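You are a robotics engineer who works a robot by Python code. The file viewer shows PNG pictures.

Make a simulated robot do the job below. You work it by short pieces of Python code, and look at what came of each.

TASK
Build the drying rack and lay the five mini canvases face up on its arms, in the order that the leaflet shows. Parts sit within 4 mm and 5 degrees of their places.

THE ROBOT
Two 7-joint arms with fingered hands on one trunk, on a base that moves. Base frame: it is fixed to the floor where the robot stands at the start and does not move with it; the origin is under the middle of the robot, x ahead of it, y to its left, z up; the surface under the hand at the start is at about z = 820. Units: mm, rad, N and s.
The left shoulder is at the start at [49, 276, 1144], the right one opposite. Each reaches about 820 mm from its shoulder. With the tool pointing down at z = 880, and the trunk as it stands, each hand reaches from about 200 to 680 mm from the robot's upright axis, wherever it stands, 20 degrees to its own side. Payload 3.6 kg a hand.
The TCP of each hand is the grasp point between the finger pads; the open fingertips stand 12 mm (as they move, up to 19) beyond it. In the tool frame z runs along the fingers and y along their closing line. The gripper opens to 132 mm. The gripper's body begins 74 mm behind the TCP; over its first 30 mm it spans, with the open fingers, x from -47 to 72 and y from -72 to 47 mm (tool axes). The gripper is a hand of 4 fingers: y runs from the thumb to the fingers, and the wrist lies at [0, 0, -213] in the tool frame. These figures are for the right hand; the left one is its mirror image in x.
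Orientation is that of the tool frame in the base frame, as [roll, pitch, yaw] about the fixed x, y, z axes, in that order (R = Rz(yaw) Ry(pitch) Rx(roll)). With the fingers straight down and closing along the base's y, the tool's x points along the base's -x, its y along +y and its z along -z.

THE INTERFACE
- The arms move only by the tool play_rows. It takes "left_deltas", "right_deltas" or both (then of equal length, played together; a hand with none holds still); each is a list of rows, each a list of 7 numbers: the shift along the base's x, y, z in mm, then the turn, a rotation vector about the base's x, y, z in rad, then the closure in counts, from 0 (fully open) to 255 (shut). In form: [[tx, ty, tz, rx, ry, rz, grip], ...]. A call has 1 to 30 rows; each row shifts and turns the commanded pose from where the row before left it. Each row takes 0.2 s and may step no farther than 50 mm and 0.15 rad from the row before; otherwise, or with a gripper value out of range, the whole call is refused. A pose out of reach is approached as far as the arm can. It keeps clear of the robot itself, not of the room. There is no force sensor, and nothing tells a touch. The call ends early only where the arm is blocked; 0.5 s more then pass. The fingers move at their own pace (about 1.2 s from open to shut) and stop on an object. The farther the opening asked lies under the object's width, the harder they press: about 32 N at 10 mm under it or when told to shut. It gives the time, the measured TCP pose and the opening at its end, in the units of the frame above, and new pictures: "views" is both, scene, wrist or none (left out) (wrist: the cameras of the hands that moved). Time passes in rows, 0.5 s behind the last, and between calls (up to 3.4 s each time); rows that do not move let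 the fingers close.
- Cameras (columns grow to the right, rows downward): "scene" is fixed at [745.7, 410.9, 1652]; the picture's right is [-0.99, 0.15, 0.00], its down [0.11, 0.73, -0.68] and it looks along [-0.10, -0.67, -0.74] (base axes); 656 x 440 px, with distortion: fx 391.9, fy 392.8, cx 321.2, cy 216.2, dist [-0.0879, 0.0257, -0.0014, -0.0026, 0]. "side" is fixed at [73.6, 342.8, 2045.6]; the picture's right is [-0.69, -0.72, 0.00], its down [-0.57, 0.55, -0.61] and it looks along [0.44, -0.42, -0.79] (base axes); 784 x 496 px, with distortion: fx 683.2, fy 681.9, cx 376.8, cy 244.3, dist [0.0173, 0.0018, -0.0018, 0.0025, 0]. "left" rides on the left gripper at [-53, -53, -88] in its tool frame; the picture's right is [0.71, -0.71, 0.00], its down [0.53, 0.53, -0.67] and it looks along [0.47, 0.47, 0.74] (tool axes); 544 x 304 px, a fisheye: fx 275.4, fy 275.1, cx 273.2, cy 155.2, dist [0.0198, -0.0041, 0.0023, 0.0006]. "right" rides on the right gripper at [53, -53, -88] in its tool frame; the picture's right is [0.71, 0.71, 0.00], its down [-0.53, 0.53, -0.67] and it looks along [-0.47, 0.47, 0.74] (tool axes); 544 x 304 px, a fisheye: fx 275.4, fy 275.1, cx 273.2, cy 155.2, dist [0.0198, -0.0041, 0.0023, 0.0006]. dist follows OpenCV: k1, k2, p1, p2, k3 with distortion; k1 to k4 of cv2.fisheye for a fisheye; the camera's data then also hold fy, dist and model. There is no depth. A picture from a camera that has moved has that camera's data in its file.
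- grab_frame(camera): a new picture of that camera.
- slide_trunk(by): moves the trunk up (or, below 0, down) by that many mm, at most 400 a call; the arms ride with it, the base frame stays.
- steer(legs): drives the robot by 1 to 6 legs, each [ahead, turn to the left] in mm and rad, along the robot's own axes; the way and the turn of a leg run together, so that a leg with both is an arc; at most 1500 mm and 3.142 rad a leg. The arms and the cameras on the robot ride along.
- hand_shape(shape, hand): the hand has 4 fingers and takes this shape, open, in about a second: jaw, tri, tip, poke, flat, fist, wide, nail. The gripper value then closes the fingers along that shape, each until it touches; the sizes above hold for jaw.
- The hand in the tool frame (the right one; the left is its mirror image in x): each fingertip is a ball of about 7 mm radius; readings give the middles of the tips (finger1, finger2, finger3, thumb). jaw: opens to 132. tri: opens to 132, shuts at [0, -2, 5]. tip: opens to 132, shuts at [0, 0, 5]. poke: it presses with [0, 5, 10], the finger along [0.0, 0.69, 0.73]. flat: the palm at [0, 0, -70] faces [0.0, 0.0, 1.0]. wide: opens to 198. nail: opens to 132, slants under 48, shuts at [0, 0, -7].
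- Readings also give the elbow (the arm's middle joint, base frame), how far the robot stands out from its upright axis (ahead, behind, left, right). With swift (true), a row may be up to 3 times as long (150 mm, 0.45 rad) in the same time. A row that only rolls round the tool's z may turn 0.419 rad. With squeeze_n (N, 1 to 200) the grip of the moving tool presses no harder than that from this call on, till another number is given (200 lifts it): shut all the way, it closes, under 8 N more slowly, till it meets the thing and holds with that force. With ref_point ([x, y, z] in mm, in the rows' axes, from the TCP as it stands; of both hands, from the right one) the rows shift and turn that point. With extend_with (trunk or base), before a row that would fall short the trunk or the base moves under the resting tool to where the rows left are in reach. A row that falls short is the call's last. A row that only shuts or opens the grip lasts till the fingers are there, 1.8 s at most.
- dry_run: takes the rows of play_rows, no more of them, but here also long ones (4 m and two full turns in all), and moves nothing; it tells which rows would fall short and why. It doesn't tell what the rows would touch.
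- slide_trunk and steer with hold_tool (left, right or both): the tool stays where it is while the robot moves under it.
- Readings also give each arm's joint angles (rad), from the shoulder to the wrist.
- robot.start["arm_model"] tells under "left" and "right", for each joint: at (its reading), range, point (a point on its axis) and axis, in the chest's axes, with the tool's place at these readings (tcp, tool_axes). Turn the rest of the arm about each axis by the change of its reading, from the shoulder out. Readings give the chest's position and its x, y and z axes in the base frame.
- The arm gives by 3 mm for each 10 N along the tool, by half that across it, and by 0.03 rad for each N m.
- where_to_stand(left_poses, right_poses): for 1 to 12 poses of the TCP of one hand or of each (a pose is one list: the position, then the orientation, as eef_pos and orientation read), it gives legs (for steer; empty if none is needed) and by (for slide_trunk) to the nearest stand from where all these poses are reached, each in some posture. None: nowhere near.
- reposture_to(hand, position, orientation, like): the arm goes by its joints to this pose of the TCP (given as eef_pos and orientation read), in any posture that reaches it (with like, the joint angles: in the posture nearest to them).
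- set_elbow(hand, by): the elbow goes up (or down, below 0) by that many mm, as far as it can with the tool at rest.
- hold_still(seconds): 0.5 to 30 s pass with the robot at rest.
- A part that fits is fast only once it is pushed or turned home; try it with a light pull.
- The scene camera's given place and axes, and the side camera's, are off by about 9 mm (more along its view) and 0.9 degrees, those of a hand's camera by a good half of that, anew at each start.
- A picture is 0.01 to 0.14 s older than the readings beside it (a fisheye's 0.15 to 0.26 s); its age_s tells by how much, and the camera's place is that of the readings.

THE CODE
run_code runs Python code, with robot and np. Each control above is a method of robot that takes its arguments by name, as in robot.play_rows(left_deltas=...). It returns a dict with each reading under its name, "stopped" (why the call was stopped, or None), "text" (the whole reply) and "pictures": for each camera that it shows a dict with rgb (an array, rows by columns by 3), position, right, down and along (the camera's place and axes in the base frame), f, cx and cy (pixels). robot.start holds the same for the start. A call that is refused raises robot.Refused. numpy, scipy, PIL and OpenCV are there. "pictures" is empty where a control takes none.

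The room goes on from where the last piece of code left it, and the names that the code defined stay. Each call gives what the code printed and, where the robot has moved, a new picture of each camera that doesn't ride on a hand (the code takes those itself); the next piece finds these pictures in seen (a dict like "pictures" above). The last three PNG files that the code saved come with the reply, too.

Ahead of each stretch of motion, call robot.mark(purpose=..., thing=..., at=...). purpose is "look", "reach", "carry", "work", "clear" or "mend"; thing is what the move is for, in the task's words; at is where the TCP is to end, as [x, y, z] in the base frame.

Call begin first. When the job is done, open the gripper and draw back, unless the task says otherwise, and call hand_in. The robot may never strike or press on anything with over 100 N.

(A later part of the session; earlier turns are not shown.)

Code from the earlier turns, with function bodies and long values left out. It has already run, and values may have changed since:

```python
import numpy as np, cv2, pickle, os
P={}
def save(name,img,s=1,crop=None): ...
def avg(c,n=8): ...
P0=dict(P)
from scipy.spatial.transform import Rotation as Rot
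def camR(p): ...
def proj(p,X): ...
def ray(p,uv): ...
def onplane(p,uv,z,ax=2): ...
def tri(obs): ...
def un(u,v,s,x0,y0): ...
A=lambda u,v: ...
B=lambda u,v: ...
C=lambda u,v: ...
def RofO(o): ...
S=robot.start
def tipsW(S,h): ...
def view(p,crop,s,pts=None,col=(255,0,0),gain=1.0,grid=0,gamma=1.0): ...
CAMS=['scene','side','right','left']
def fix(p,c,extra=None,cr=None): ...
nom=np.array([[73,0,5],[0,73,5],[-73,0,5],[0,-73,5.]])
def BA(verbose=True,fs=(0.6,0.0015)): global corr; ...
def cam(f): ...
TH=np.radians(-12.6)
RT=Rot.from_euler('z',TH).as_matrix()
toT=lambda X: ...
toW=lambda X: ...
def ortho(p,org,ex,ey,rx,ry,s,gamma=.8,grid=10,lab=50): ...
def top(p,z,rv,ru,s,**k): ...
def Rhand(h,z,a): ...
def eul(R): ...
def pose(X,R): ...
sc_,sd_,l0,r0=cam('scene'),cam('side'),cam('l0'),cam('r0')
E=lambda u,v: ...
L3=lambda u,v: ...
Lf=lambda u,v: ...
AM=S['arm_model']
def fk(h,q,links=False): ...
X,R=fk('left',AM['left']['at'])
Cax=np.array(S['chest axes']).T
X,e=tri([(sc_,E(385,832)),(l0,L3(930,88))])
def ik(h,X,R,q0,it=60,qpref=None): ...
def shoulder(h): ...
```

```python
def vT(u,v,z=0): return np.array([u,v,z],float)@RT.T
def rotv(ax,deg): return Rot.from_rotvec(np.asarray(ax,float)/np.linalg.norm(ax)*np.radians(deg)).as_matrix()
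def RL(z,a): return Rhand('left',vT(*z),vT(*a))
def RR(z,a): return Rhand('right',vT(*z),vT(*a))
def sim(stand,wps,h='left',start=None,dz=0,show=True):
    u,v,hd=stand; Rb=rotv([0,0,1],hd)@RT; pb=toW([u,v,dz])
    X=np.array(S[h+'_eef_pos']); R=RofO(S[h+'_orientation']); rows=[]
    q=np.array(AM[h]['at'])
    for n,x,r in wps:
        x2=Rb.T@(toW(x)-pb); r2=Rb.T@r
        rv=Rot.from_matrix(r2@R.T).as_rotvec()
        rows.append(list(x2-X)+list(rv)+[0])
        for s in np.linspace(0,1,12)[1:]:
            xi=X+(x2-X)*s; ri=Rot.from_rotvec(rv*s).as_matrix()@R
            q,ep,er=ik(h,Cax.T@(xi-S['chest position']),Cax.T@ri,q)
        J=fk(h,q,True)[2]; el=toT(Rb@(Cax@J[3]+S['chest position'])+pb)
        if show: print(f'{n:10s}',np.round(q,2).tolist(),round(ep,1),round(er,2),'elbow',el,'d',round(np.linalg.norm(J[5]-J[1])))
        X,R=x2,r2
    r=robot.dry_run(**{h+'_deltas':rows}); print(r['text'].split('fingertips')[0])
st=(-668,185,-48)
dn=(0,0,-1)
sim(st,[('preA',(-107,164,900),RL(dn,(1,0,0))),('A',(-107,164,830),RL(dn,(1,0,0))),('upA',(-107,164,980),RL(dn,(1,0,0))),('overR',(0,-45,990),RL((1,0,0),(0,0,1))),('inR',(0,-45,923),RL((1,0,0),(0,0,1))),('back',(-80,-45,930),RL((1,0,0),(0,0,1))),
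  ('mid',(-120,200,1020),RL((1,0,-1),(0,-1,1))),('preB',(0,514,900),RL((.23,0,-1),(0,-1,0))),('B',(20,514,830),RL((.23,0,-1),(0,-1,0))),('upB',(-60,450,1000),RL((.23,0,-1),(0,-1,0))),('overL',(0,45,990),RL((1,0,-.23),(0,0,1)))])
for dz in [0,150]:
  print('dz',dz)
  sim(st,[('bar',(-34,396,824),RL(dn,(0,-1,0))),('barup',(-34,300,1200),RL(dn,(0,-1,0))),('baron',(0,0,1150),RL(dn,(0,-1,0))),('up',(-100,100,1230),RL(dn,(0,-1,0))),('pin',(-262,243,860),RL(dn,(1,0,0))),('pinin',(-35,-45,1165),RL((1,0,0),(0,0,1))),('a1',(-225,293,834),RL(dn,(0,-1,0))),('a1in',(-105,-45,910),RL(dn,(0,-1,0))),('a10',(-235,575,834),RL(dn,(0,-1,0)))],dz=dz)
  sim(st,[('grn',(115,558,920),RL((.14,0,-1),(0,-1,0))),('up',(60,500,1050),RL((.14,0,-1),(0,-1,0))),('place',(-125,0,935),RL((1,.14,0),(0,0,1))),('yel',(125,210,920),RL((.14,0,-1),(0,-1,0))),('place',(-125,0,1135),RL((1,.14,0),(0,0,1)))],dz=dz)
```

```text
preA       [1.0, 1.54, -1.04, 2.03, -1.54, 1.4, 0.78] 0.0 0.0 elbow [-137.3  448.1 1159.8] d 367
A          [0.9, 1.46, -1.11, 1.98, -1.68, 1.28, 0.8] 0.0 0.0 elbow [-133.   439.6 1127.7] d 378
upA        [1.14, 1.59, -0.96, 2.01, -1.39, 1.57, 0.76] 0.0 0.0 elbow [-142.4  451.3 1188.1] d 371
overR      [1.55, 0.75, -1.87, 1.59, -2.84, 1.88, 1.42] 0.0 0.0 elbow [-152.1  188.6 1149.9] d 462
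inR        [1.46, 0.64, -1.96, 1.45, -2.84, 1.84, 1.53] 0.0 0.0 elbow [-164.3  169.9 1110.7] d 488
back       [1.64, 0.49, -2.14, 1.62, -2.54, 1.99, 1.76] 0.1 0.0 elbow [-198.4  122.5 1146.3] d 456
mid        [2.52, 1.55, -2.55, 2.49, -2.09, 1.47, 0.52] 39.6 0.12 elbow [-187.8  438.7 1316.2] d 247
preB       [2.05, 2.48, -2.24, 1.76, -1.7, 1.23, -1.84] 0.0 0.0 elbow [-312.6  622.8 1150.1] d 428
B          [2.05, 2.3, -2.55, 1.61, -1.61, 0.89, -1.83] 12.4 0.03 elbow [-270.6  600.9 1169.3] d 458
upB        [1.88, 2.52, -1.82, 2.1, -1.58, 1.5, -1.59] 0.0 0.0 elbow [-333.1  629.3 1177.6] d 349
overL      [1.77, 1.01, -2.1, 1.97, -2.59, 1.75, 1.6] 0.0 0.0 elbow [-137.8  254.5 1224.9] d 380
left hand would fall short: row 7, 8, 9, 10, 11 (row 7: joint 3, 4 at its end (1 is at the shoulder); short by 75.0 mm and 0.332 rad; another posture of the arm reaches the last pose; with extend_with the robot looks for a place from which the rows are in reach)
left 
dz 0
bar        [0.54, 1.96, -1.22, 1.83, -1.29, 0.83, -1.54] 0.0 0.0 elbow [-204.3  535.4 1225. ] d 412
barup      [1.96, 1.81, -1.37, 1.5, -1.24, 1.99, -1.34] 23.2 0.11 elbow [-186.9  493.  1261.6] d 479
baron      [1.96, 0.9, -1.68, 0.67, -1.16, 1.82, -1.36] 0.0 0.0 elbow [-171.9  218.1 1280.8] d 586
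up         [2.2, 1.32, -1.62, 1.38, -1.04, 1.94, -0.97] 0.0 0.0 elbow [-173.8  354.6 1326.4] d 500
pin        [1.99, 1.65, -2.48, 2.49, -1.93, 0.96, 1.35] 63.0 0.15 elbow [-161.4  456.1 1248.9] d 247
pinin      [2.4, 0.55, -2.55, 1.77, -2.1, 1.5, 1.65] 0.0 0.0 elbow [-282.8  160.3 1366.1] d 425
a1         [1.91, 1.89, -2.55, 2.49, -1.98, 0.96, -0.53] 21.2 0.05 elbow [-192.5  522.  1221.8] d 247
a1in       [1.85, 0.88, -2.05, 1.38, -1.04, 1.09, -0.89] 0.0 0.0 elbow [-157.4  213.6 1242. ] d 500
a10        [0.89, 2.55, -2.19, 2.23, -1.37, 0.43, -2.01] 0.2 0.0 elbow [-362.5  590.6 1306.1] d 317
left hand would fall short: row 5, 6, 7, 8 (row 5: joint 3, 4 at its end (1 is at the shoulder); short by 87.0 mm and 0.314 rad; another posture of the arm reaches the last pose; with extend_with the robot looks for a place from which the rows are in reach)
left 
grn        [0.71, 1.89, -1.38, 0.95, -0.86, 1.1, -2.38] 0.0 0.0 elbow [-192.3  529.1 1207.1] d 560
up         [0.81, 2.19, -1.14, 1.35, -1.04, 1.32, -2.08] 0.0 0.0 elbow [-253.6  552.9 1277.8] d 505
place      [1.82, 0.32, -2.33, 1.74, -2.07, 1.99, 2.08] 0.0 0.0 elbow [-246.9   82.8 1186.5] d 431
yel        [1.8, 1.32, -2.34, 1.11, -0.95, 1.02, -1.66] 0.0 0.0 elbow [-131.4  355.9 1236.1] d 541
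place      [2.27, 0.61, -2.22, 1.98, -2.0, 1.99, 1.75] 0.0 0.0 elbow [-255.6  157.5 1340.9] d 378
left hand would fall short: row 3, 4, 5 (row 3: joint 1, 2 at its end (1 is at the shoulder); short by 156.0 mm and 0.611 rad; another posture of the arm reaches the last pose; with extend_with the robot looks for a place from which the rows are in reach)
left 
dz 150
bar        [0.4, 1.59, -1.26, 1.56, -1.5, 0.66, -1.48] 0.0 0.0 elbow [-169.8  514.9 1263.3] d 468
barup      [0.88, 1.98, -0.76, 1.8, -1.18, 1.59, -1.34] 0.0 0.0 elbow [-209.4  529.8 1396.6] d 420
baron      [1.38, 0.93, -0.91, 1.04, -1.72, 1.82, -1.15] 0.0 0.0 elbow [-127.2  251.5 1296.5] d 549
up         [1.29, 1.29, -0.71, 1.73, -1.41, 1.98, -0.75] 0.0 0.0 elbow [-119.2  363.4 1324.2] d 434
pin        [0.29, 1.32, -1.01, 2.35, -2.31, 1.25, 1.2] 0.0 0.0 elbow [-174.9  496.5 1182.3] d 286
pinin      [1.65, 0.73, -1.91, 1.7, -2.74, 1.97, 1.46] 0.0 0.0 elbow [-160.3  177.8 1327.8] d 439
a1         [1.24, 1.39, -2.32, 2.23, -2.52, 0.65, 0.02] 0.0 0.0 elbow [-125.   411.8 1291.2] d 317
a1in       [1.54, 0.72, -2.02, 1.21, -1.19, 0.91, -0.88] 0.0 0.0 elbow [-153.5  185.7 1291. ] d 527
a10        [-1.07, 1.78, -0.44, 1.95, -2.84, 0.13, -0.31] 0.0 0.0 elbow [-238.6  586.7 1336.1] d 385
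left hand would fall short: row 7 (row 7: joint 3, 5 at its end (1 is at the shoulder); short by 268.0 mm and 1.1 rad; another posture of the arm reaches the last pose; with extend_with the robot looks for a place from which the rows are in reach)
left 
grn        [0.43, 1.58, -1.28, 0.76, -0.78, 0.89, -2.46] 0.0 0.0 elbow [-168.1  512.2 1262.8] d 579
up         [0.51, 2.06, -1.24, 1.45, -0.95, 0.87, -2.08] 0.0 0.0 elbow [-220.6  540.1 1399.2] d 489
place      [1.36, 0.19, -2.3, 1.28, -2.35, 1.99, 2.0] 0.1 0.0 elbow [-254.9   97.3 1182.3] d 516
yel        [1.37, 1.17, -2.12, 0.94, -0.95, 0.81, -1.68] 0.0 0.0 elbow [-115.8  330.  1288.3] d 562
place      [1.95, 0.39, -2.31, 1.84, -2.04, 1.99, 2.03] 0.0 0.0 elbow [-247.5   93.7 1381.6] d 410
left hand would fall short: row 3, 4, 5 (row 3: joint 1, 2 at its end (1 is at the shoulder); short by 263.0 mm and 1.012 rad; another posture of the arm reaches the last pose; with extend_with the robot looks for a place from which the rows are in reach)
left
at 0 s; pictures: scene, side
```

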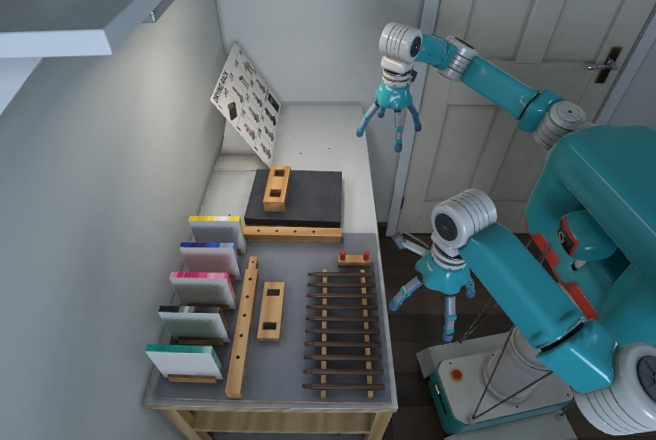

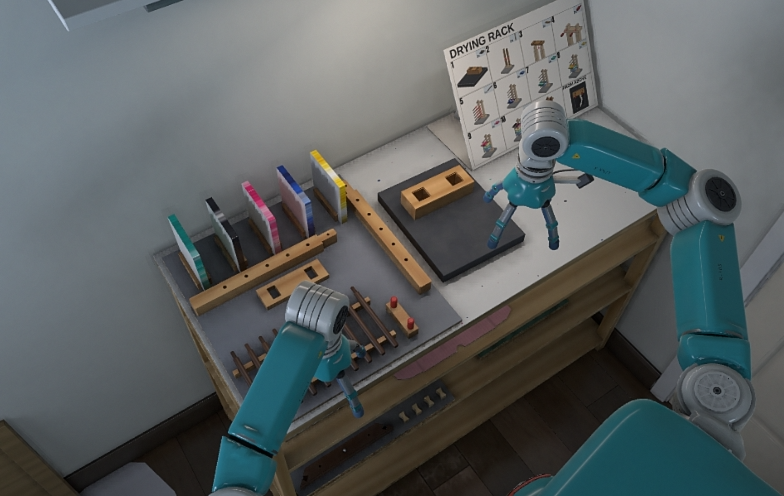

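```python
def fkq(h,q):
    m=AM[h]
    if 'np' not in m:
        ax=np.array(m['axis']); m['np']=(np.array(m['point']),ax/np.linalg.norm(ax,axis=1)[:,None],np.array(m['tcp']),np.array(m['tool_axes']).T)
    pts,ax,tc,ta=m['np']; R=np.eye(3); t=np.zeros(3); J=np.zeros((7,3));Ax=np.zeros((7,3))
    for i in range(7):
        p=R@pts[i]+t; a=R@ax[i]; J[i]=p; Ax[i]=a
        Ri=cv2.Rodrigues(a*(q[i]-m['at'][i]))[0]; R=Ri@R; t=Ri@(t-p)+p
    return R@tc+t,R@ta,J,Ax
def iks(h,X,R,q0,it=40):
    lo,hi=np.array(AM[h]['range']).T; q=np.array(q0,float)
    for i in range(it):
        x,r,J,Ax=fkq(h,q); e=np.r_[(X-x)/300,Rot.from_matrix(R@r.T).as_rotvec()]
        if np.linalg.norm(e)<1e-3: return q,True
        Jm=np.r_[np.cross(Ax,x-J).T/300,Ax.T]
        dq=Jm.T@np.linalg.solve(Jm@Jm.T+1e-3*np.eye(6),e); dq*=min(1,.5/np.abs(dq).max()); q=np.clip(q+dq,lo,hi)
    return q,False
rng=np.random.default_rng(0)
def sols(h,stand,dz,x,r,n=40):
    u,v,hd=stand; Rb=rotv([0,0,1],hd)@RT; pb=toW([u,v,dz]); lo,hi=np.array(AM[h]['range']).T
    X=Cax.T@(Rb.T@(toW(x)-pb)-S['chest position']); R=Cax.T@Rb.T@r; out=[]
    for i in range(n):
        q0=lo+(hi-lo)*(.15+.7*rng.random(7)); q0[1]=rng.uniform(0,1.5); q0[5]=abs(q0[5]) if rng.random()<.8 else q0[5]
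        q,ok=iks(h,X,R,q0)
        if ok:
            el=toT(Rb@(Cax@fkq(h,q)[2][3]+S['chest position'])+pb); out.append((np.minimum(q-lo,hi-q).min(),q,el))
    return sorted(out,key=lambda o:-o[0])
KP=[('A',(-107,164,830),RL(dn,(1,0,0)),0),('inR',(0,-45,923),RL((1,0,0),(0,0,1)),0),('B',(20,514,830),RL((.23,0,-1),(0,-1,0)),0),('inL',(0,45,923),RL((1,0,-.23),(0,0,1)),0),
('bar',(-34,410,824),RL(dn,(0,-1,0)),100),('baron',(0,15,1170),RL(dn,(0,-1,0)),200),('pin',(-262,243,860),RL(dn,(1,0,0)),200),('pinin',(-35,-45,1165),RL((1,0,0),(0,0,1)),200),
('a1',(-225,293,834),RL(dn,(0,-1,0)),150),('a10',(-235,575,834),RL(dn,(0,-1,0)),150),('a1in',(-105,-45,910),RL(dn,(0,-1,0)),150),('a5in',(-105,-45,1115),RL(dn,(0,-1,0)),150),
('grn',(115,558,920),RL((.2,0,-1),(0,-1,0)),50),('pl1',(-125,0,935),RL((1,.14,0),(0,0,1)),50),('pl5',(-125,0,1135),RL((1,.14,0),(0,0,1)),50)]
for st in [(-661,111,-30),(-668,185,-48)]:
    print(st)
    for n,x,r,dz in KP:
        o=sols('left',st,dz,x,r,30)
        print(f' {n:6s}',len(o), *( [f'{m:.2f} {np.round(q,1).tolist()} {np.round(el)} |' for m,q,el in o[:2]] ))
```

```text
(-661, 111, -30)
 A      18 0.71 [1.5, 1.2, -1.8, 1.8, -1.5, 1.0, 0.6] [-180.  406. 1184.] | 0.71 [1.5, 1.2, -1.7, 1.8, -1.5, 1.1, 0.6] [-180.  412. 1172.] |
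 inR    10 0.48 [0.7, 0.1, -0.5, 1.3, 2.1, 1.2, 0.6] [-319.  222.  887.] | 0.43 [0.9, 0.3, -1.0, 1.3, 2.4, 1.5, 0.8] [-252.  241.  939.] |
 B      24 0.96 [0.2, 1.6, -0.5, 1.4, -1.6, 1.0, -2.0] [-295.  584. 1123.] | 0.94 [0.3, 1.6, -0.6, 1.4, -1.5, 1.0, -2.0] [-293.  581. 1133.] |
 inL    14 0.44 [0.5, 0.0, -0.2, 1.7, 2.3, 1.2, 0.1] [-365.  256.  849.] | 0.41 [0.8, 0.6, -0.8, 1.8, -0.4, -1.6, -2.5] [-233.  332.  941.] |
 bar    22 1.10 [0.9, 1.4, -1.5, 1.4, -1.4, 0.9, -1.7] [-235.  523. 1212.] | 1.09 [0.8, 1.4, -1.4, 1.4, -1.5, 0.9, -1.7] [-236.  525. 1209.] |
 baron  18 0.60 [1.8, 0.7, -1.9, 0.8, -1.0, 1.4, -1.4] [-191.  230. 1416.] | 0.60 [1.8, 0.7, -1.9, 0.8, -1.0, 1.4, -1.4] [-191.  230. 1416.] |
 pin    20 0.43 [0.1, 0.9, -0.7, 2.1, -2.4, 1.5, 0.6] [-333.  519. 1123.] | 0.43 [0.2, 1.0, -0.8, 2.1, 0.8, -1.4, -2.5] [-319.  520. 1135.] |
 pinin  23 0.52 [0.7, 0.1, -0.6, 1.5, 2.1, 1.4, 0.4] [-311.  228. 1090.] | 0.43 [0.8, 0.3, -0.8, 1.5, -0.8, -1.6, -2.6] [-267.  241. 1123.] |
 a1     21 0.44 [-0.0, 0.9, -0.4, 2.1, 0.8, -1.6, 1.9] [-367.  544. 1072.] | 0.44 [-0.0, 0.9, -0.4, 2.1, -2.3, 1.5, -1.2] [-359.  548. 1081.] |
 a10    22 0.71 [-0.3, 1.8, -0.8, 1.8, -1.6, 0.4, -1.8] [-341.  612. 1314.] | 0.71 [-0.3, 1.8, -0.9, 1.8, -1.6, 0.4, -1.8] [-339.  610. 1315.] |
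 a1in   23 0.86 [1.4, 0.5, -1.7, 1.0, -1.4, 1.1, -1.0] [-197.  202. 1243.] | 0.83 [1.5, 0.5, -1.7, 1.0, -1.4, 1.1, -1.0] [-197.  201. 1246.] |
 a5in   17 0.70 [1.9, 0.6, -1.9, 1.2, 2.1, -1.3, 2.1] [-204.  218. 1396.] | 0.53 [1.7, 0.7, -1.5, 1.2, -1.3, 1.5, -1.0] [-186.  232. 1347.] |
 grn    17 0.28 [1.1, 1.3, -1.4, 0.3, -1.1, 1.2, -2.6] [-199.  464. 1162.] | 0.27 [1.0, 1.2, -0.8, 0.3, -1.7, 1.3, -2.6] [-200.  465. 1152.] |
 pl1    15 0.38 [0.5, 0.1, -0.8, 1.6, 1.9, 1.6, 0.6] [-370.  255.  897.] | 0.28 [0.5, 0.1, -0.9, 1.6, -1.1, -1.7, -2.5] [-343.  259.  909.] |
 pl5    20 0.21 [0.6, -0.2, -0.5, 1.9, 1.8, 1.5, -0.1] [-385.  170.  931.] | 0.18 [2.4, 0.2, -2.4, 1.9, 1.2, -1.6, -1.2] [-351.  110. 1388.] |
(-668, 185, -48)
 A      20 0.53 [0.9, 1.5, -1.2, 2.0, -1.7, 1.3, 0.8] [-132.  438. 1133.] | 0.53 [1.0, 1.5, -1.2, 2.0, 1.5, -1.2, -2.3] [-132.  436. 1138.] |
 inR    19 0.61 [0.6, 0.2, -0.4, 1.4, 2.0, 1.4, 0.5] [-283.  232.  875.] | 0.59 [0.6, 0.2, -0.3, 1.4, 2.0, 1.3, 0.5] [-290.  229.  872.] |
 B      27 0.57 [-0.6, 1.1, 0.7, 1.6, -2.0, 1.4, -1.9] [-297.  620. 1034.] | 0.50 [0.5, 2.1, -1.4, 1.7, -1.0, 0.5, -2.0] [-224.  544. 1248.] |
 inL    16 0.60 [0.4, 0.2, -0.2, 1.8, 2.3, 1.4, 0.2] [-312.  284.  844.] | 0.53 [0.4, 0.3, -0.2, 1.8, 2.3, 1.5, 0.2] [-285.  298.  854.] |
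 bar    21 0.85 [0.2, 1.7, -1.0, 1.7, -1.4, 0.7, -1.5] [-185.  535. 1250.] | 0.82 [0.5, 1.7, -1.4, 1.7, -1.4, 0.7, -1.5] [-177.  523. 1262.] |
 baron  21 0.63 [1.7, 1.1, -1.8, 1.1, -1.1, 1.4, -1.2] [-135.  267. 1427.] | 0.56 [1.6, 1.1, -1.6, 1.1, -1.3, 1.5, -1.2] [-129.  273. 1408.] |
 pin    16 0.33 [-0.1, 0.9, -0.5, 2.2, -2.5, 1.5, 0.8] [-273.  528. 1124.] | 0.33 [-0.1, 1.0, -0.6, 2.2, -2.5, 1.5, 0.8] [-266.  527. 1129.] |
 pinin  16 0.28 [0.7, 0.4, -0.7, 1.6, 2.3, 1.7, 0.5] [-223.  240. 1117.] | 0.28 [0.5, -0.1, -0.1, 1.6, 1.8, 1.1, 0.3] [-372.  194. 1059.] |
 a1     16 0.31 [-0.4, 0.7, -0.1, 2.2, -2.5, 1.6, -1.2] [-350.  554. 1050.] | 0.31 [-0.4, 0.7, -0.0, 2.2, 0.6, -1.7, 1.9] [-363.  547. 1039.] |
 a10    21 0.46 [0.4, 1.8, -2.1, 2.0, -0.8, -0.2, -2.3] [-203.  551. 1334.] | 0.40 [-0.8, 0.3, 0.8, 2.0, -2.4, 1.6, -2.3] [-524.  575. 1062.] |
 a1in   27 0.90 [1.4, 0.8, -1.7, 1.2, -1.5, 1.1, -0.8] [-144.  212. 1251.] | 0.80 [1.4, 0.8, -1.8, 1.2, -1.4, 1.0, -0.8] [-145.  206. 1263.] |
 a5in   23 0.57 [1.7, 1.0, -1.5, 1.4, -1.3, 1.4, -0.8] [-138.  241. 1359.] | 0.53 [1.6, 1.0, -1.5, 1.4, -1.4, 1.5, -0.8] [-136.  242. 1350.] |
 grn    18 0.82 [-0.3, 1.7, -0.2, 1.0, 2.0, -1.0, 0.9] [-203.  555. 1215.] | 0.76 [-0.3, 1.8, -0.3, 1.0, 2.1, -1.0, 0.9] [-201.  551. 1222.] |
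 pl1    18 0.35 [0.4, 0.1, -0.5, 1.6, 1.8, 1.7, 0.5] [-357.  255.  886.] | 0.33 [0.3, -0.1, -0.4, 1.6, 1.6, 1.5, 0.5] [-399.  248.  880.] |
 pl5    14 0.23 [0.7, 0.0, -0.4, 1.9, 1.8, 1.8, -0.1] [-314.  180.  937.] | 0.14 [0.6, -0.3, -0.2, 1.9, 1.6, 1.4, -0.1] [-404.  159.  926.] |
at 0 s; pictures: none, as the robot has not moved
```

```python
LAST=dict(S)
def upd(r):
    for k,v in r.items():
        if k!='pictures': LAST[k]=v
    return r
def brief(r=None,hs=('left','right')):
    r=LAST if r is None else r
    print('t',r.get('clock'),'stopped:',r.get('stopped'))
    for h in hs:
        print(h,'T',toT(LAST[h+'_eef_pos']),'w',LAST[h+'_gripper_width'],'q',LAST[h+'_joint angles'],'elbow',toT(LAST[h+'_elbow']))
robot.mark(purpose='reach',thing='the bench with the rack parts',at=[float(x) for x in toW([-178,86,1041])])
r=upd(robot.steer(legs=[[0,np.radians(-57.2)],[227,0],[0,np.radians(30)]]))
print(r['text']); brief(); b=r['robot x, y, heading']; print(toT([b[0],b[1],0]),np.degrees(b[2]-TH))
for c in CAMS: P[c]=avg(c)
P1=dict(P); S1=dict(LAST)
save('l.png',view(P['left'],(0,0,544,304),3,gamma=.8)); save('r.png',view(P['right'],(0,0,544,304),3,gamma=.8))
```

```text
clock: 6.4
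left_eef_pos: [598.7, -329.5, 1041.1]
left_orientation: [3.141, -0.002, 2.688]
left_gripper_width: 132.0
left_shape: jaw
left_fingertips: [[-73.8, 0.5, 5.2], [0.0, 73.4, 5.3], [72.8, 0.0, 4.9], [-0.5, -72.9, 4.7]]
left_joint angles: [1.656, 0.562, -1.073, 1.391, -1.491, 1.806, -0.384]
left_elbow: [586.9, -50.7, 1186.2]
right_eef_pos: [383.7, -700.0, 1117.2]
right_orientation: [-3.141, -0.002, 2.687]
right_gripper_width: 131.7
right_shape: jaw
right_fingertips: [[72.4, -0.1, 5.0], [0.1, 72.1, 4.6], [-72.0, 0.1, 5.3], [0.9, -73.2, 5.5]]
right_joint angles: [1.51, 1.295, -0.908, 1.618, -1.335, 1.967, 2.304]
right_elbow: [121.1, -745.7, 1213.4]
trunk travel left (down, up): [-400.0, 276.0]
robot x, y, heading: [129.4, -177.0, -0.453]
stands out: [570.0, 257.0, 386.0, 582.0]
chest position: [137.2, -182.2, 1122.0]
chest axes: [[0.898, -0.4383, -0.039], [0.4386, 0.8987, -0.0001], [0.0351, -0.017, 0.9992]]
t 6.4 stopped: None
left T [-173.8  113.6 1041.1] w 132.0 q [1.656, 0.562, -1.073, 1.391, -1.491, 1.806, -0.384] elbow [-246.1  383.1 1186.2]
right T [-302.8 -294.8 1117.2] w 131.7 q [1.51, 1.295, -0.908, 1.618, -1.335, 1.967, 2.304] elbow [-549.1 -396.7 1213.4]
[-665.   160.1    0. ] -13.354988119426293
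at 6 s; pictures: scene, side, l.png, r.png
```

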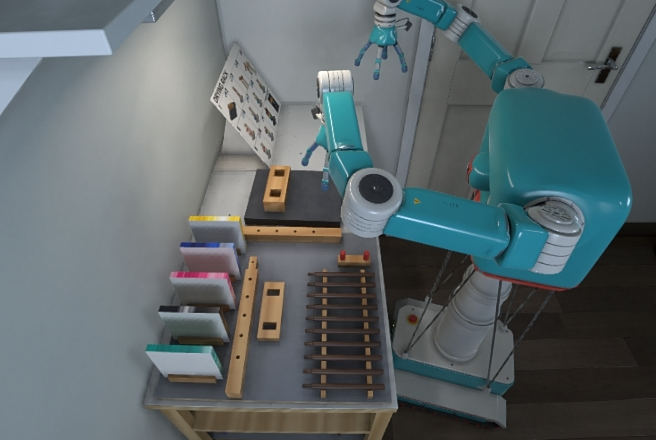

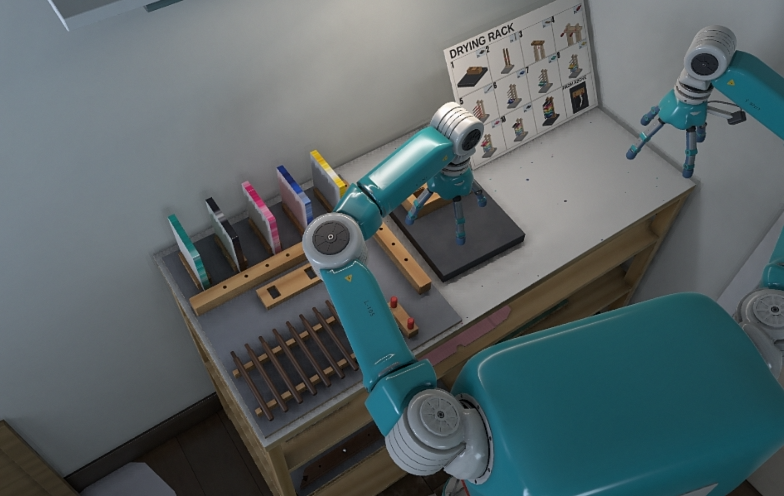

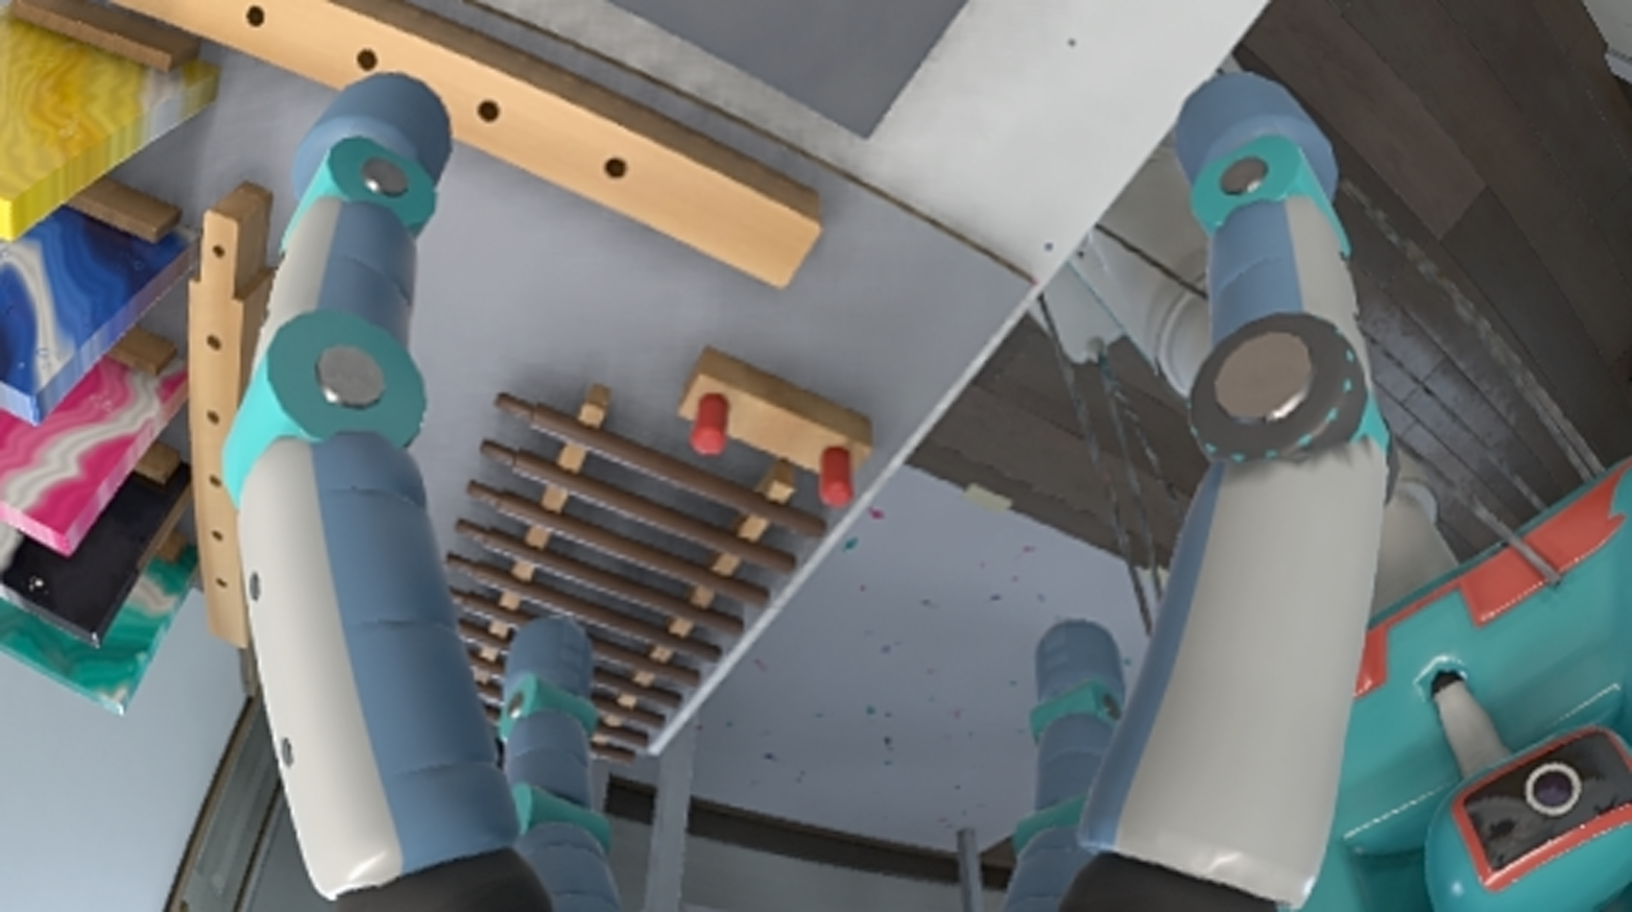

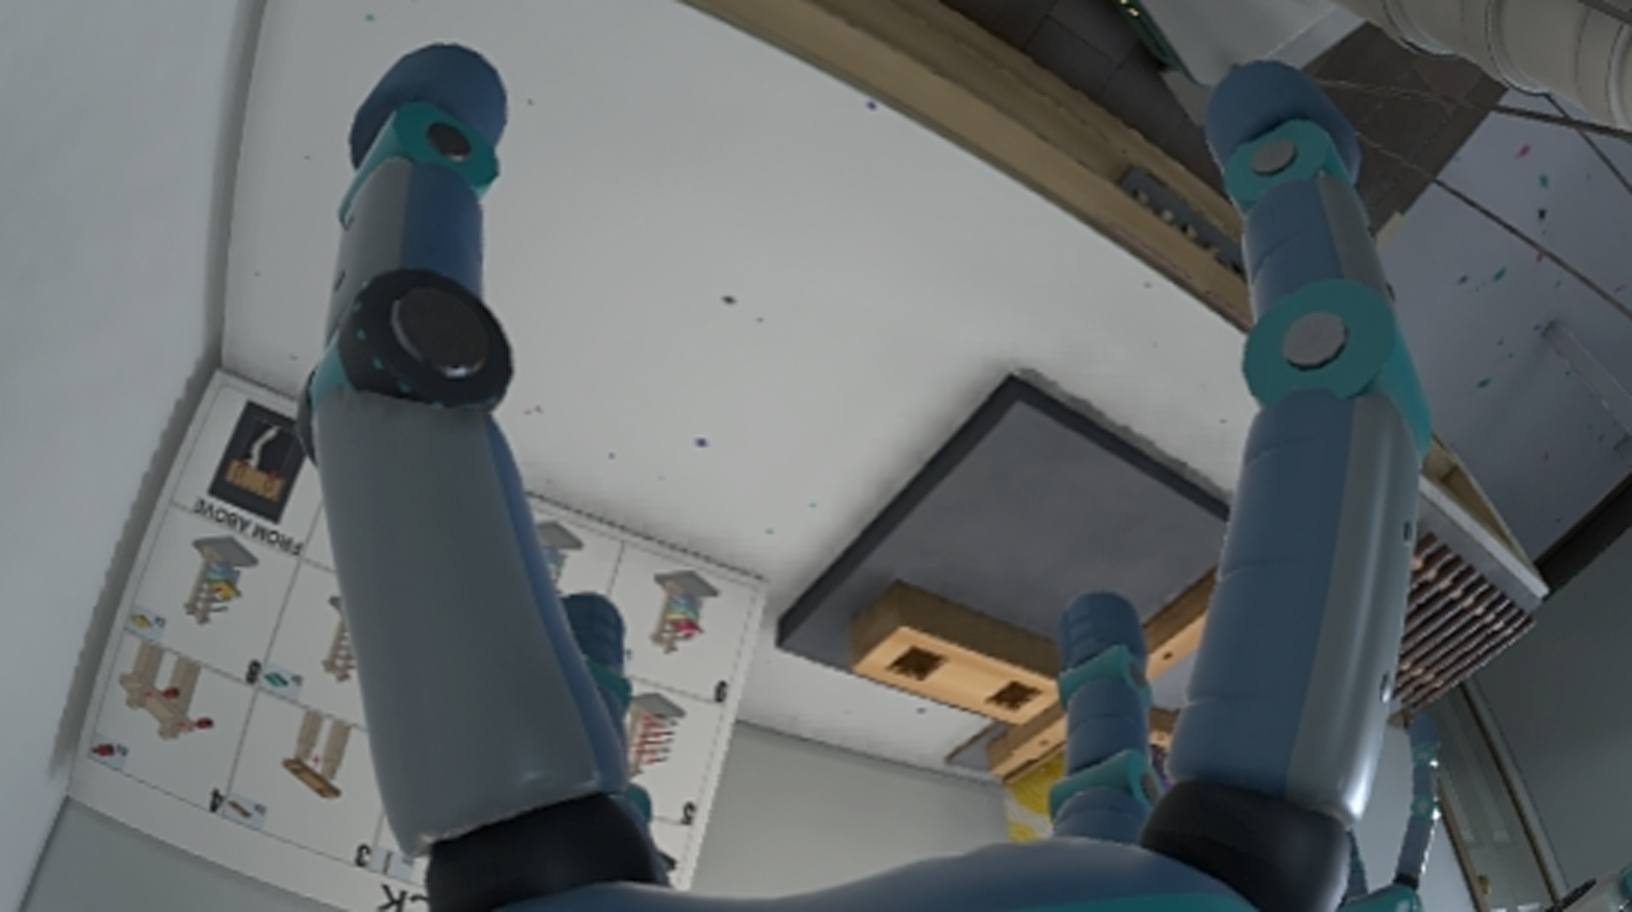

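```python
def mount(h):
    s=1 if h=='right' else -1
    al=np.array([-53.*s,53,83]); al/=np.linalg.norm(al)
    return np.array([53.*s,-53,-88]),al
for Sx,Px in [(S,P0),(S1,P1)]:
  for h in ['left','right']:
    R=RofO(Sx[h+'_orientation']); X=np.array(Sx[h+'_eef_pos'])
    print(h,np.round((Px[h]['position']-X)@R,2).tolist(),np.round(camR(Px[h])@R,4).tolist())
print({k:v for k,v in P['left'].items() if k!='rgb'}, P['left']['position'].tolist())
```

```text
left [-54.33, -52.82, -88.37] [[0.7074, -0.7068, 0.0016], [0.5255, 0.5244, -0.6699], [0.4727, 0.4747, 0.7424]]
right [52.64, -54.39, -88.18] [[0.7065, 0.7077, 0.0016], [-0.5262, 0.5268, -0.6676], [-0.4733, 0.4708, 0.7446]]
left [-53.77, -52.19, -87.34] [[0.7072, -0.707, 0.0006], [0.5264, 0.5259, -0.6681], [0.4721, 0.4728, 0.7441]]
right [55.23, -55.01, -86.76] [[0.7075, 0.7067, -0.001], [-0.5254, 0.525, -0.6696], [-0.4726, 0.4743, 0.7427]]
{'position': array([ 624.3, -400.1, 1128.3]), 'right': array([-0.9, -0.3,  0. ]), 'down': array([-0.2,  0.7,  0.7]), 'along': array([-0.2,  0.6, -0.7]), 'f': 275.4, 'cx': 273.2, 'cy': 155.2, 'fy': 275.1, 'dist': array([ 0., -0.,  0.,  0.]), 'model': 'fisheye', 'age_s': 0.202} [624.3, -400.1, 1128.3]
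at 6 s; pictures: none, as the robot has not moved
```

```python
from scipy.spatial.transform import Slerp
def MT(h):
    s=1 if h=='right' else -1; c,n=np.cos(np.radians(42)),np.sin(np.radians(42)); k=2**-.5
    return np.array([53.*s,-53,-88]),np.array([[k,s*k,0],[-s*c*k,c*k,-n],[-s*n*k,n*k,c]])
def camAt(h,X,R,fixed=True):
    t,M=MT(h); p=dict(P0[h]); p['position']=X+R@t; p['right'],p['down'],p['along']=M@R.T
    return fix(p,h) if fixed else p
def tcp_from_cam(h,p):
    t,M=MT(h); R=camR(p).T@M; return p['position']-R@t,R
def meas(h,p=None):
    X=np.array(LAST[h+'_eef_pos']); R=RofO(LAST[h+'_orientation'])
    if p is None: p=robot.grab_frame(camera=h)['pictures'][h]
    X2,R2=tcp_from_cam(h,p)
    return (X+X2)/2,Rot.from_matrix(np.array([R,R2])).mean().as_matrix()
CMD={h:meas(h,P[h]) for h in ['left','right']}; GRIP={'left':0,'right':0}
def plan(h,wps,v=220.,w=0.62,blend=0.0,nmin=2,start=None,g0=None):
    """wps: (X,R,grip or None). smooth time law; v mm/s, w rad/s peak"""
    X0,R0=CMD[h] if start is None else start; g=GRIP[h] if g0 is None else g0
    Xs=[X0];Rs=[R0];Gs=[g]
    for wp in wps:
        Xs.append(np.asarray(wp[0],float)); Rs.append(Rs[-1] if wp[1] is None else wp[1]); Gs.append(Gs[-1] if len(wp)<3 or wp[2] is None else wp[2])
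    Xs=np.array(Xs); rr=Rot.from_matrix(np.array(Rs))
    vs=[(wp[3] if len(wp)>3 else v) for wp in wps]
    seg=[max(np.linalg.norm(Xs[i+1]-Xs[i])/vs[i],(rr[i+1]*rr[i].inv()).magnitude()/w,abs(Gs[i+1]-Gs[i])/255*1.2,1e-3) for i in range(len(wps))]
    T=np.r_[0,np.cumsum(seg)]; dt=0.02; ts=np.arange(0,T[-1]+dt,dt); ts[-1]=T[-1]; ts=np.minimum(ts,T[-1])
    Xf=np.stack([np.interp(ts,T,Xs[:,k]) for k in range(3)],1); Q=Slerp(T,rr)(ts).as_quat(); Gf=np.interp(ts,T,Gs)
    for i in range(1,len(Q)):
        if Q[i]@Q[i-1]<0: Q[i]*=-1
    m=max(int(round((0.3+blend)/dt)),1); D=np.c_[Xf,Q,Gf]; D=np.r_[np.repeat(D[:1],m,0),D,np.repeat(D[-1:],m,0)]
    D=np.stack([np.convolve(D[:,k],np.ones(m)/m,'valid') for k in range(8)],1)
    n=max(nmin,int(np.ceil((len(D)-1)*dt/0.2))); idx=np.linspace(0,len(D)-1,n+1)
    D=np.stack([np.interp(idx,np.arange(len(D)),D[:,k]) for k in range(8)],1); Rq=Rot.from_quat(D[:,3:7])
    rows=[list(map(float,np.r_[D[i+1,:3]-D[i,:3],(Rq[i+1]*Rq[i].inv()).as_rotvec()]))+[float(np.clip(round(D[i+1,7]),0,255))] for i in range(n)]
    return rows
def apply(XR,rows):
    X,R=XR
    for r in rows: X=X+np.array(r[:3]); R=Rot.from_rotvec(r[3:6]).as_matrix()@R
    return X,R
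def dry(h,rows):
    if len(rows)>30:
        k=int(np.ceil(len(rows)/30)); rr=[]
        for i in range(0,len(rows),k):
            X,R=apply((np.zeros(3),np.eye(3)),rows[i:i+k]); rr.append(list(X)+list(Rot.from_matrix(R).as_rotvec())+[rows[min(i+k,len(rows))-1][6]])
        rows=rr
    t=robot.dry_run(**{h+'_deltas':rows})['text']; return t.split('\n')[0]
def play(h,rows,check=True,**kw):
    if check:
        t=dry(h,rows)
        if 'every row is in reach' not in t: raise RuntimeError('dry run: '+t)
    for i in range(0,len(rows),30):
        part=rows[i:i+30]; r=upd(robot.play_rows(**{h+'_deltas':part},**kw))
        CMD[h]=apply(CMD[h],part); GRIP[h]=part[-1][6]
        if r['stopped']: print('STOPPED',r['text']); raise RuntimeError('stopped')
    return r
def err(h):
    X,R=meas(h); return (X-CMD[h][0])@RT, Rot.from_matrix(R@CMD[h][1].T).as_rotvec()@RT*1e3
def status(h):
    e=err(h); print(f"t={LAST['clock']} {h} cmd",toT(CMD[h][0]),'meas-cmd',e[0],'mrad',e[1],'w',LAST[h+'_gripper_width'],'q',np.round(LAST[h+'_joint angles'],2).tolist(),'elbow',toT(LAST[h+'_elbow']))
def mark(purpose,thing,X): robot.mark(purpose=purpose,thing=thing,at=[float(round(x,1)) for x in X])
def azel(az,el): az,el=np.radians([az,el]); return np.array([np.cos(el)*np.cos(az),np.cos(el)*np.sin(az),np.sin(el)])
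BL=np.array([45,-138.8,814.]);TL=np.array([194,-129.4,1074.]);BR=np.array([62,-553,814.])
lf=lambda s,t:toW(BL+(BR-BL)*s+(TL-BL)*t)
zr=azel(-14,-22); Rk=RR(zr,(-.2,-1,.15)); t,M=MT('right')
cell=lf(.86,.16)
for d in [190,210,230]:
    vd=vT(*azel(6,-25)); Xk=cell-vd*d-Rk@t; p=camAt('right',Xk,Rk)
    print(d,toT(Xk),'tips',toT(Xk+nom@Rk.T).round().tolist(),proj(p,[cell,lf(0,0),lf(0,1),lf(1,0),lf(1,1),lf(.5,.5)]).round().tolist())
    print(dry('right',plan('right',[(Xk,Rk)])))
```

```text
190 [   5.1 -458.3  892.3] tips [[-20.0, -513.0, 850.0], [-1.0, -412.0, 836.0], [40.0, -406.0, 930.0], [21.0, -507.0, 945.0]] [[286.0, 48.0], [305.0, 333.0], [116.0, 297.0], [362.0, -29.0], [30.0, 11.0], [174.0, 210.0]]
every row is in reach
210 [ -12.9 -460.2  900.8] tips [[-38.0, -515.0, 859.0], [-19.0, -414.0, 844.0], [22.0, -408.0, 939.0], [3.0, -509.0, 954.0]] [[286.0, 48.0], [304.0, 321.0], [121.0, 289.0], [354.0, -22.0], [43.0, 11.0], [180.0, 199.0]]
every row is in reach
230 [ -30.9 -462.1  909.3] tips [[-56.0, -516.0, 867.0], [-37.0, -416.0, 853.0], [4.0, -410.0, 947.0], [-15.0, -510.0, 962.0]] [[285.0, 48.0], [304.0, 311.0], [126.0, 280.0], [348.0, -17.0], [56.0, 12.0], [185.0, 190.0]]
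every row is in reach
at 6 s; pictures: scene, side
```

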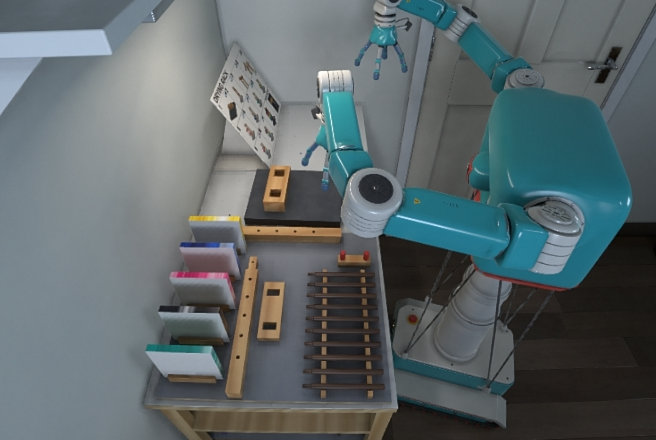

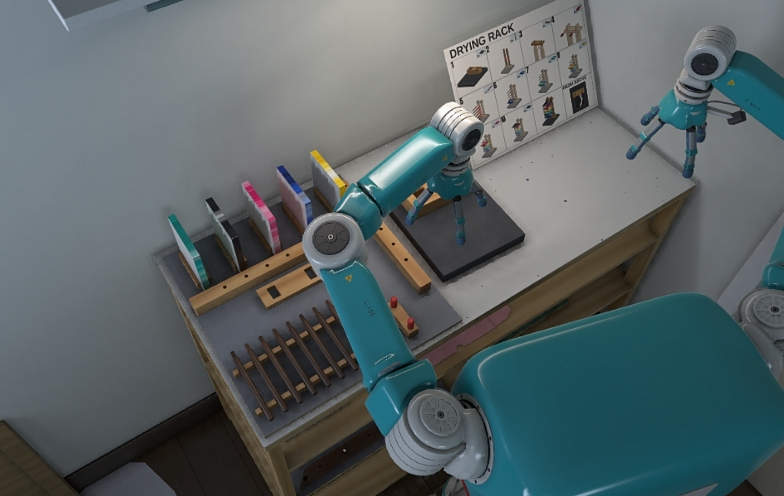

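```python
vd=vT(*azel(2,-30)); Xk=cell-vd*185-Rk@t; p=camAt('right',Xk,Rk)
print(toT(Xk),toT(Xk+nom@Rk.T).round().tolist(),proj(p,[cell]).round())
RHOME=CMD['right']
mark('look','the leaflet',Xk)
play('right',plan('right',[(Xk,Rk)],v=200))
status('right')
P['right']=avg('right',12); PL=P['right']
save('r.png',view(PL,(0,0,544,304),3,gamma=.9))
ex=vT(*(BR-BL)); ex/=np.linalg.norm(ex); ey=vT(*(TL-BL)); ey-=ex*(ex@ey); ey/=np.linalg.norm(ey)
LE=(toW(BL),ex,ey)
save('a.png',ortho(fix(PL,'right'),*LE,(-10,440),(320,-10),3.4,grid=0,gamma=.8))
```

```text
[  16.3 -445.9  904.5] [[-9.0, -500.0, 863.0], [10.0, -400.0, 848.0], [51.0, -394.0, 943.0], [32.0, -494.0, 957.0]] [[311.  33.]]
t=10.3 right cmd [  16.3 -445.9  904.5] meas-cmd [-0.  -0.9 -0.4] mrad [-0.7 -1.4  5.2] w 131.8 q [1.34, 0.71, -1.85, 0.49, -2.07, -0.04, 1.67] elbow [-431.4 -301.  1085. ]
at 10 s; pictures: scene, side, r.png, a.png
```

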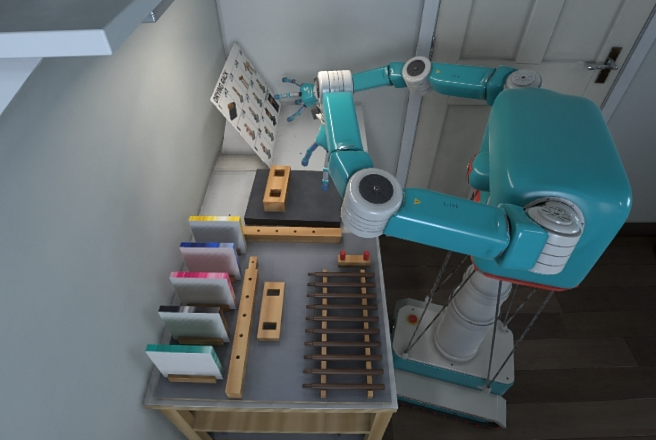

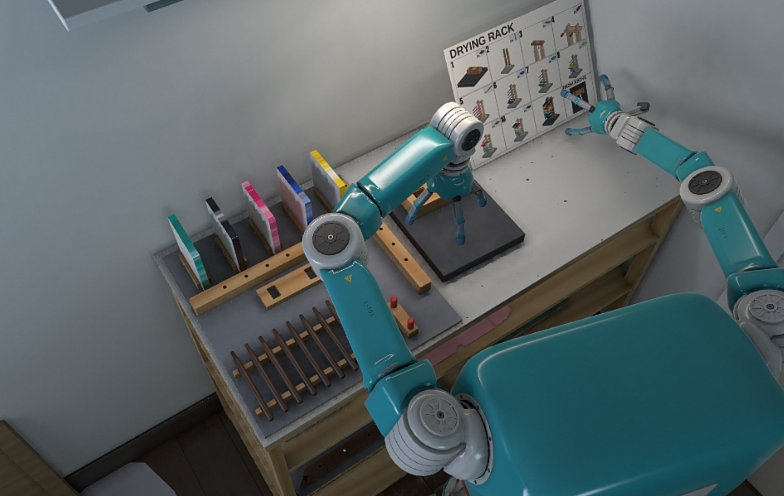

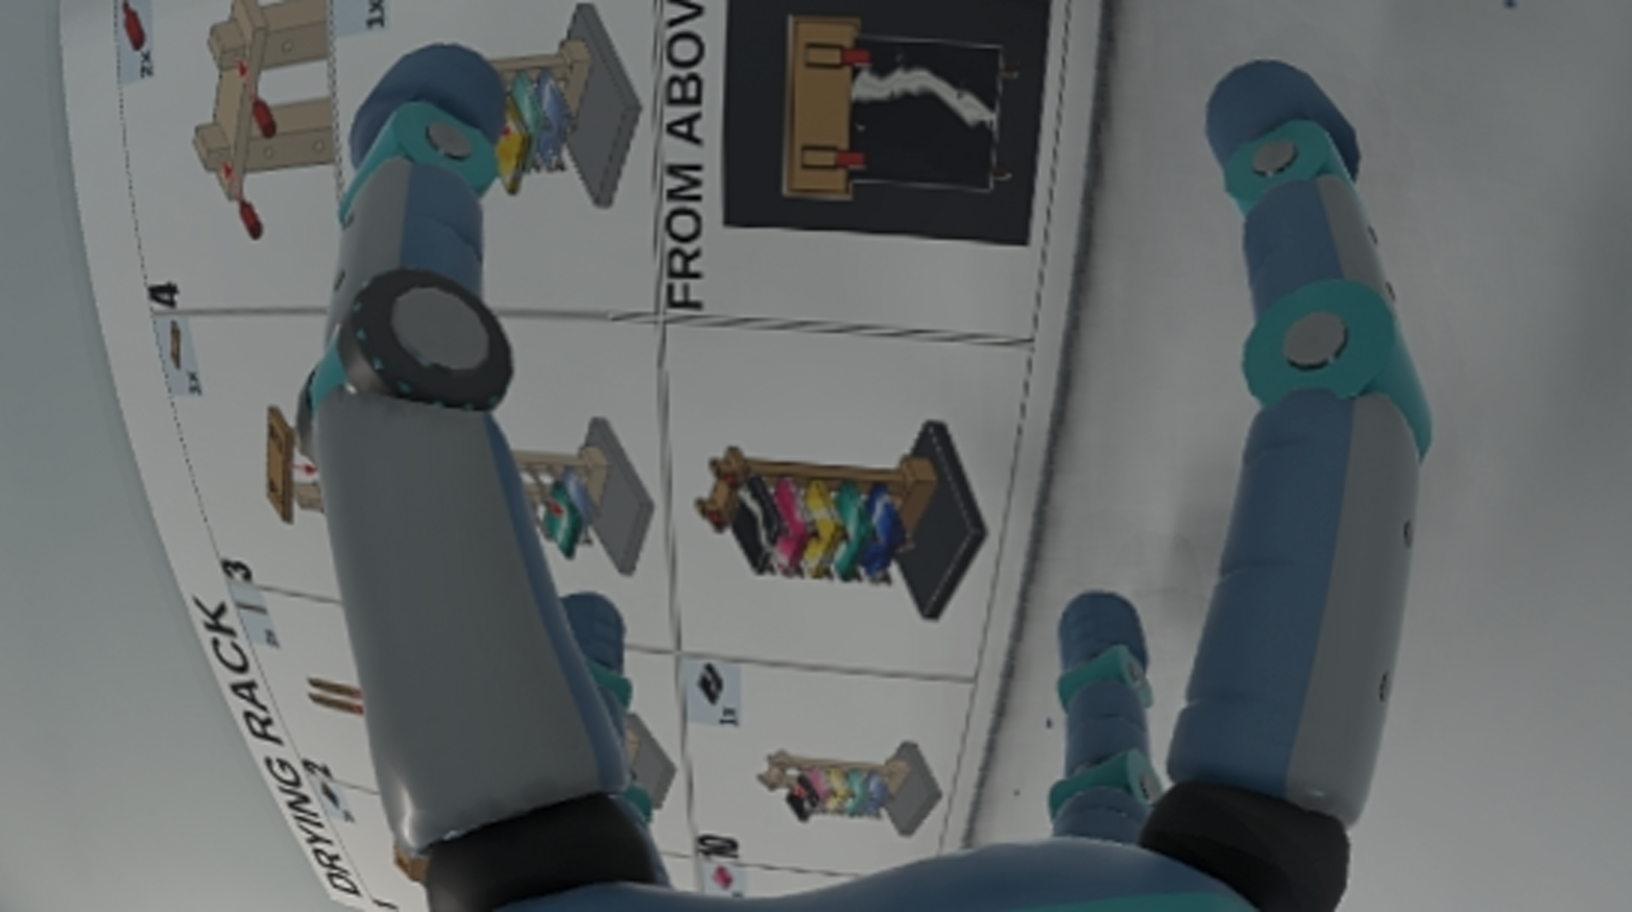

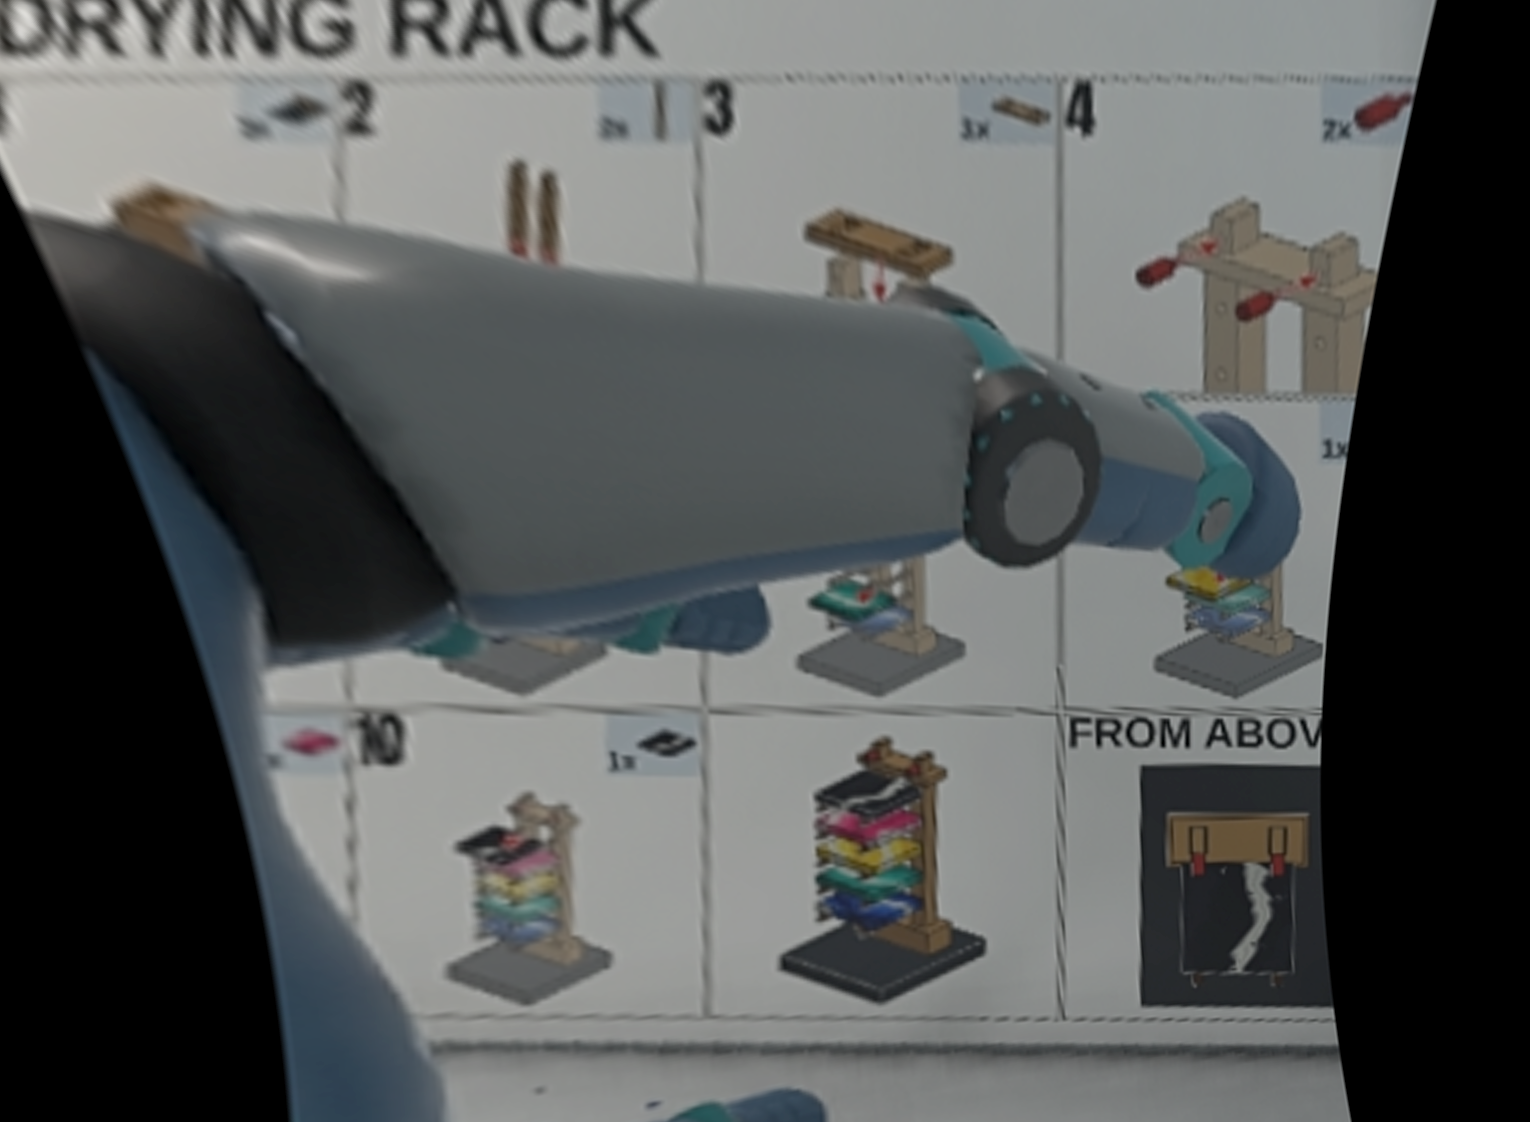

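```python
PL=avg('right',30); pl=fix(PL,'right')
save('a.png',ortho(pl,*LE,(318,392),(102,20),14,grid=0,gamma=.55))
save('b.png',ortho(pl,*LE,(210,290),(108,22),13,grid=0,gamma=.7))
save('c.png',ortho(pl,*LE,(310,410),(300,200),11,grid=0,gamma=.8))
```

```text
at 10 s; pictures: a.png, b.png, c.png
```

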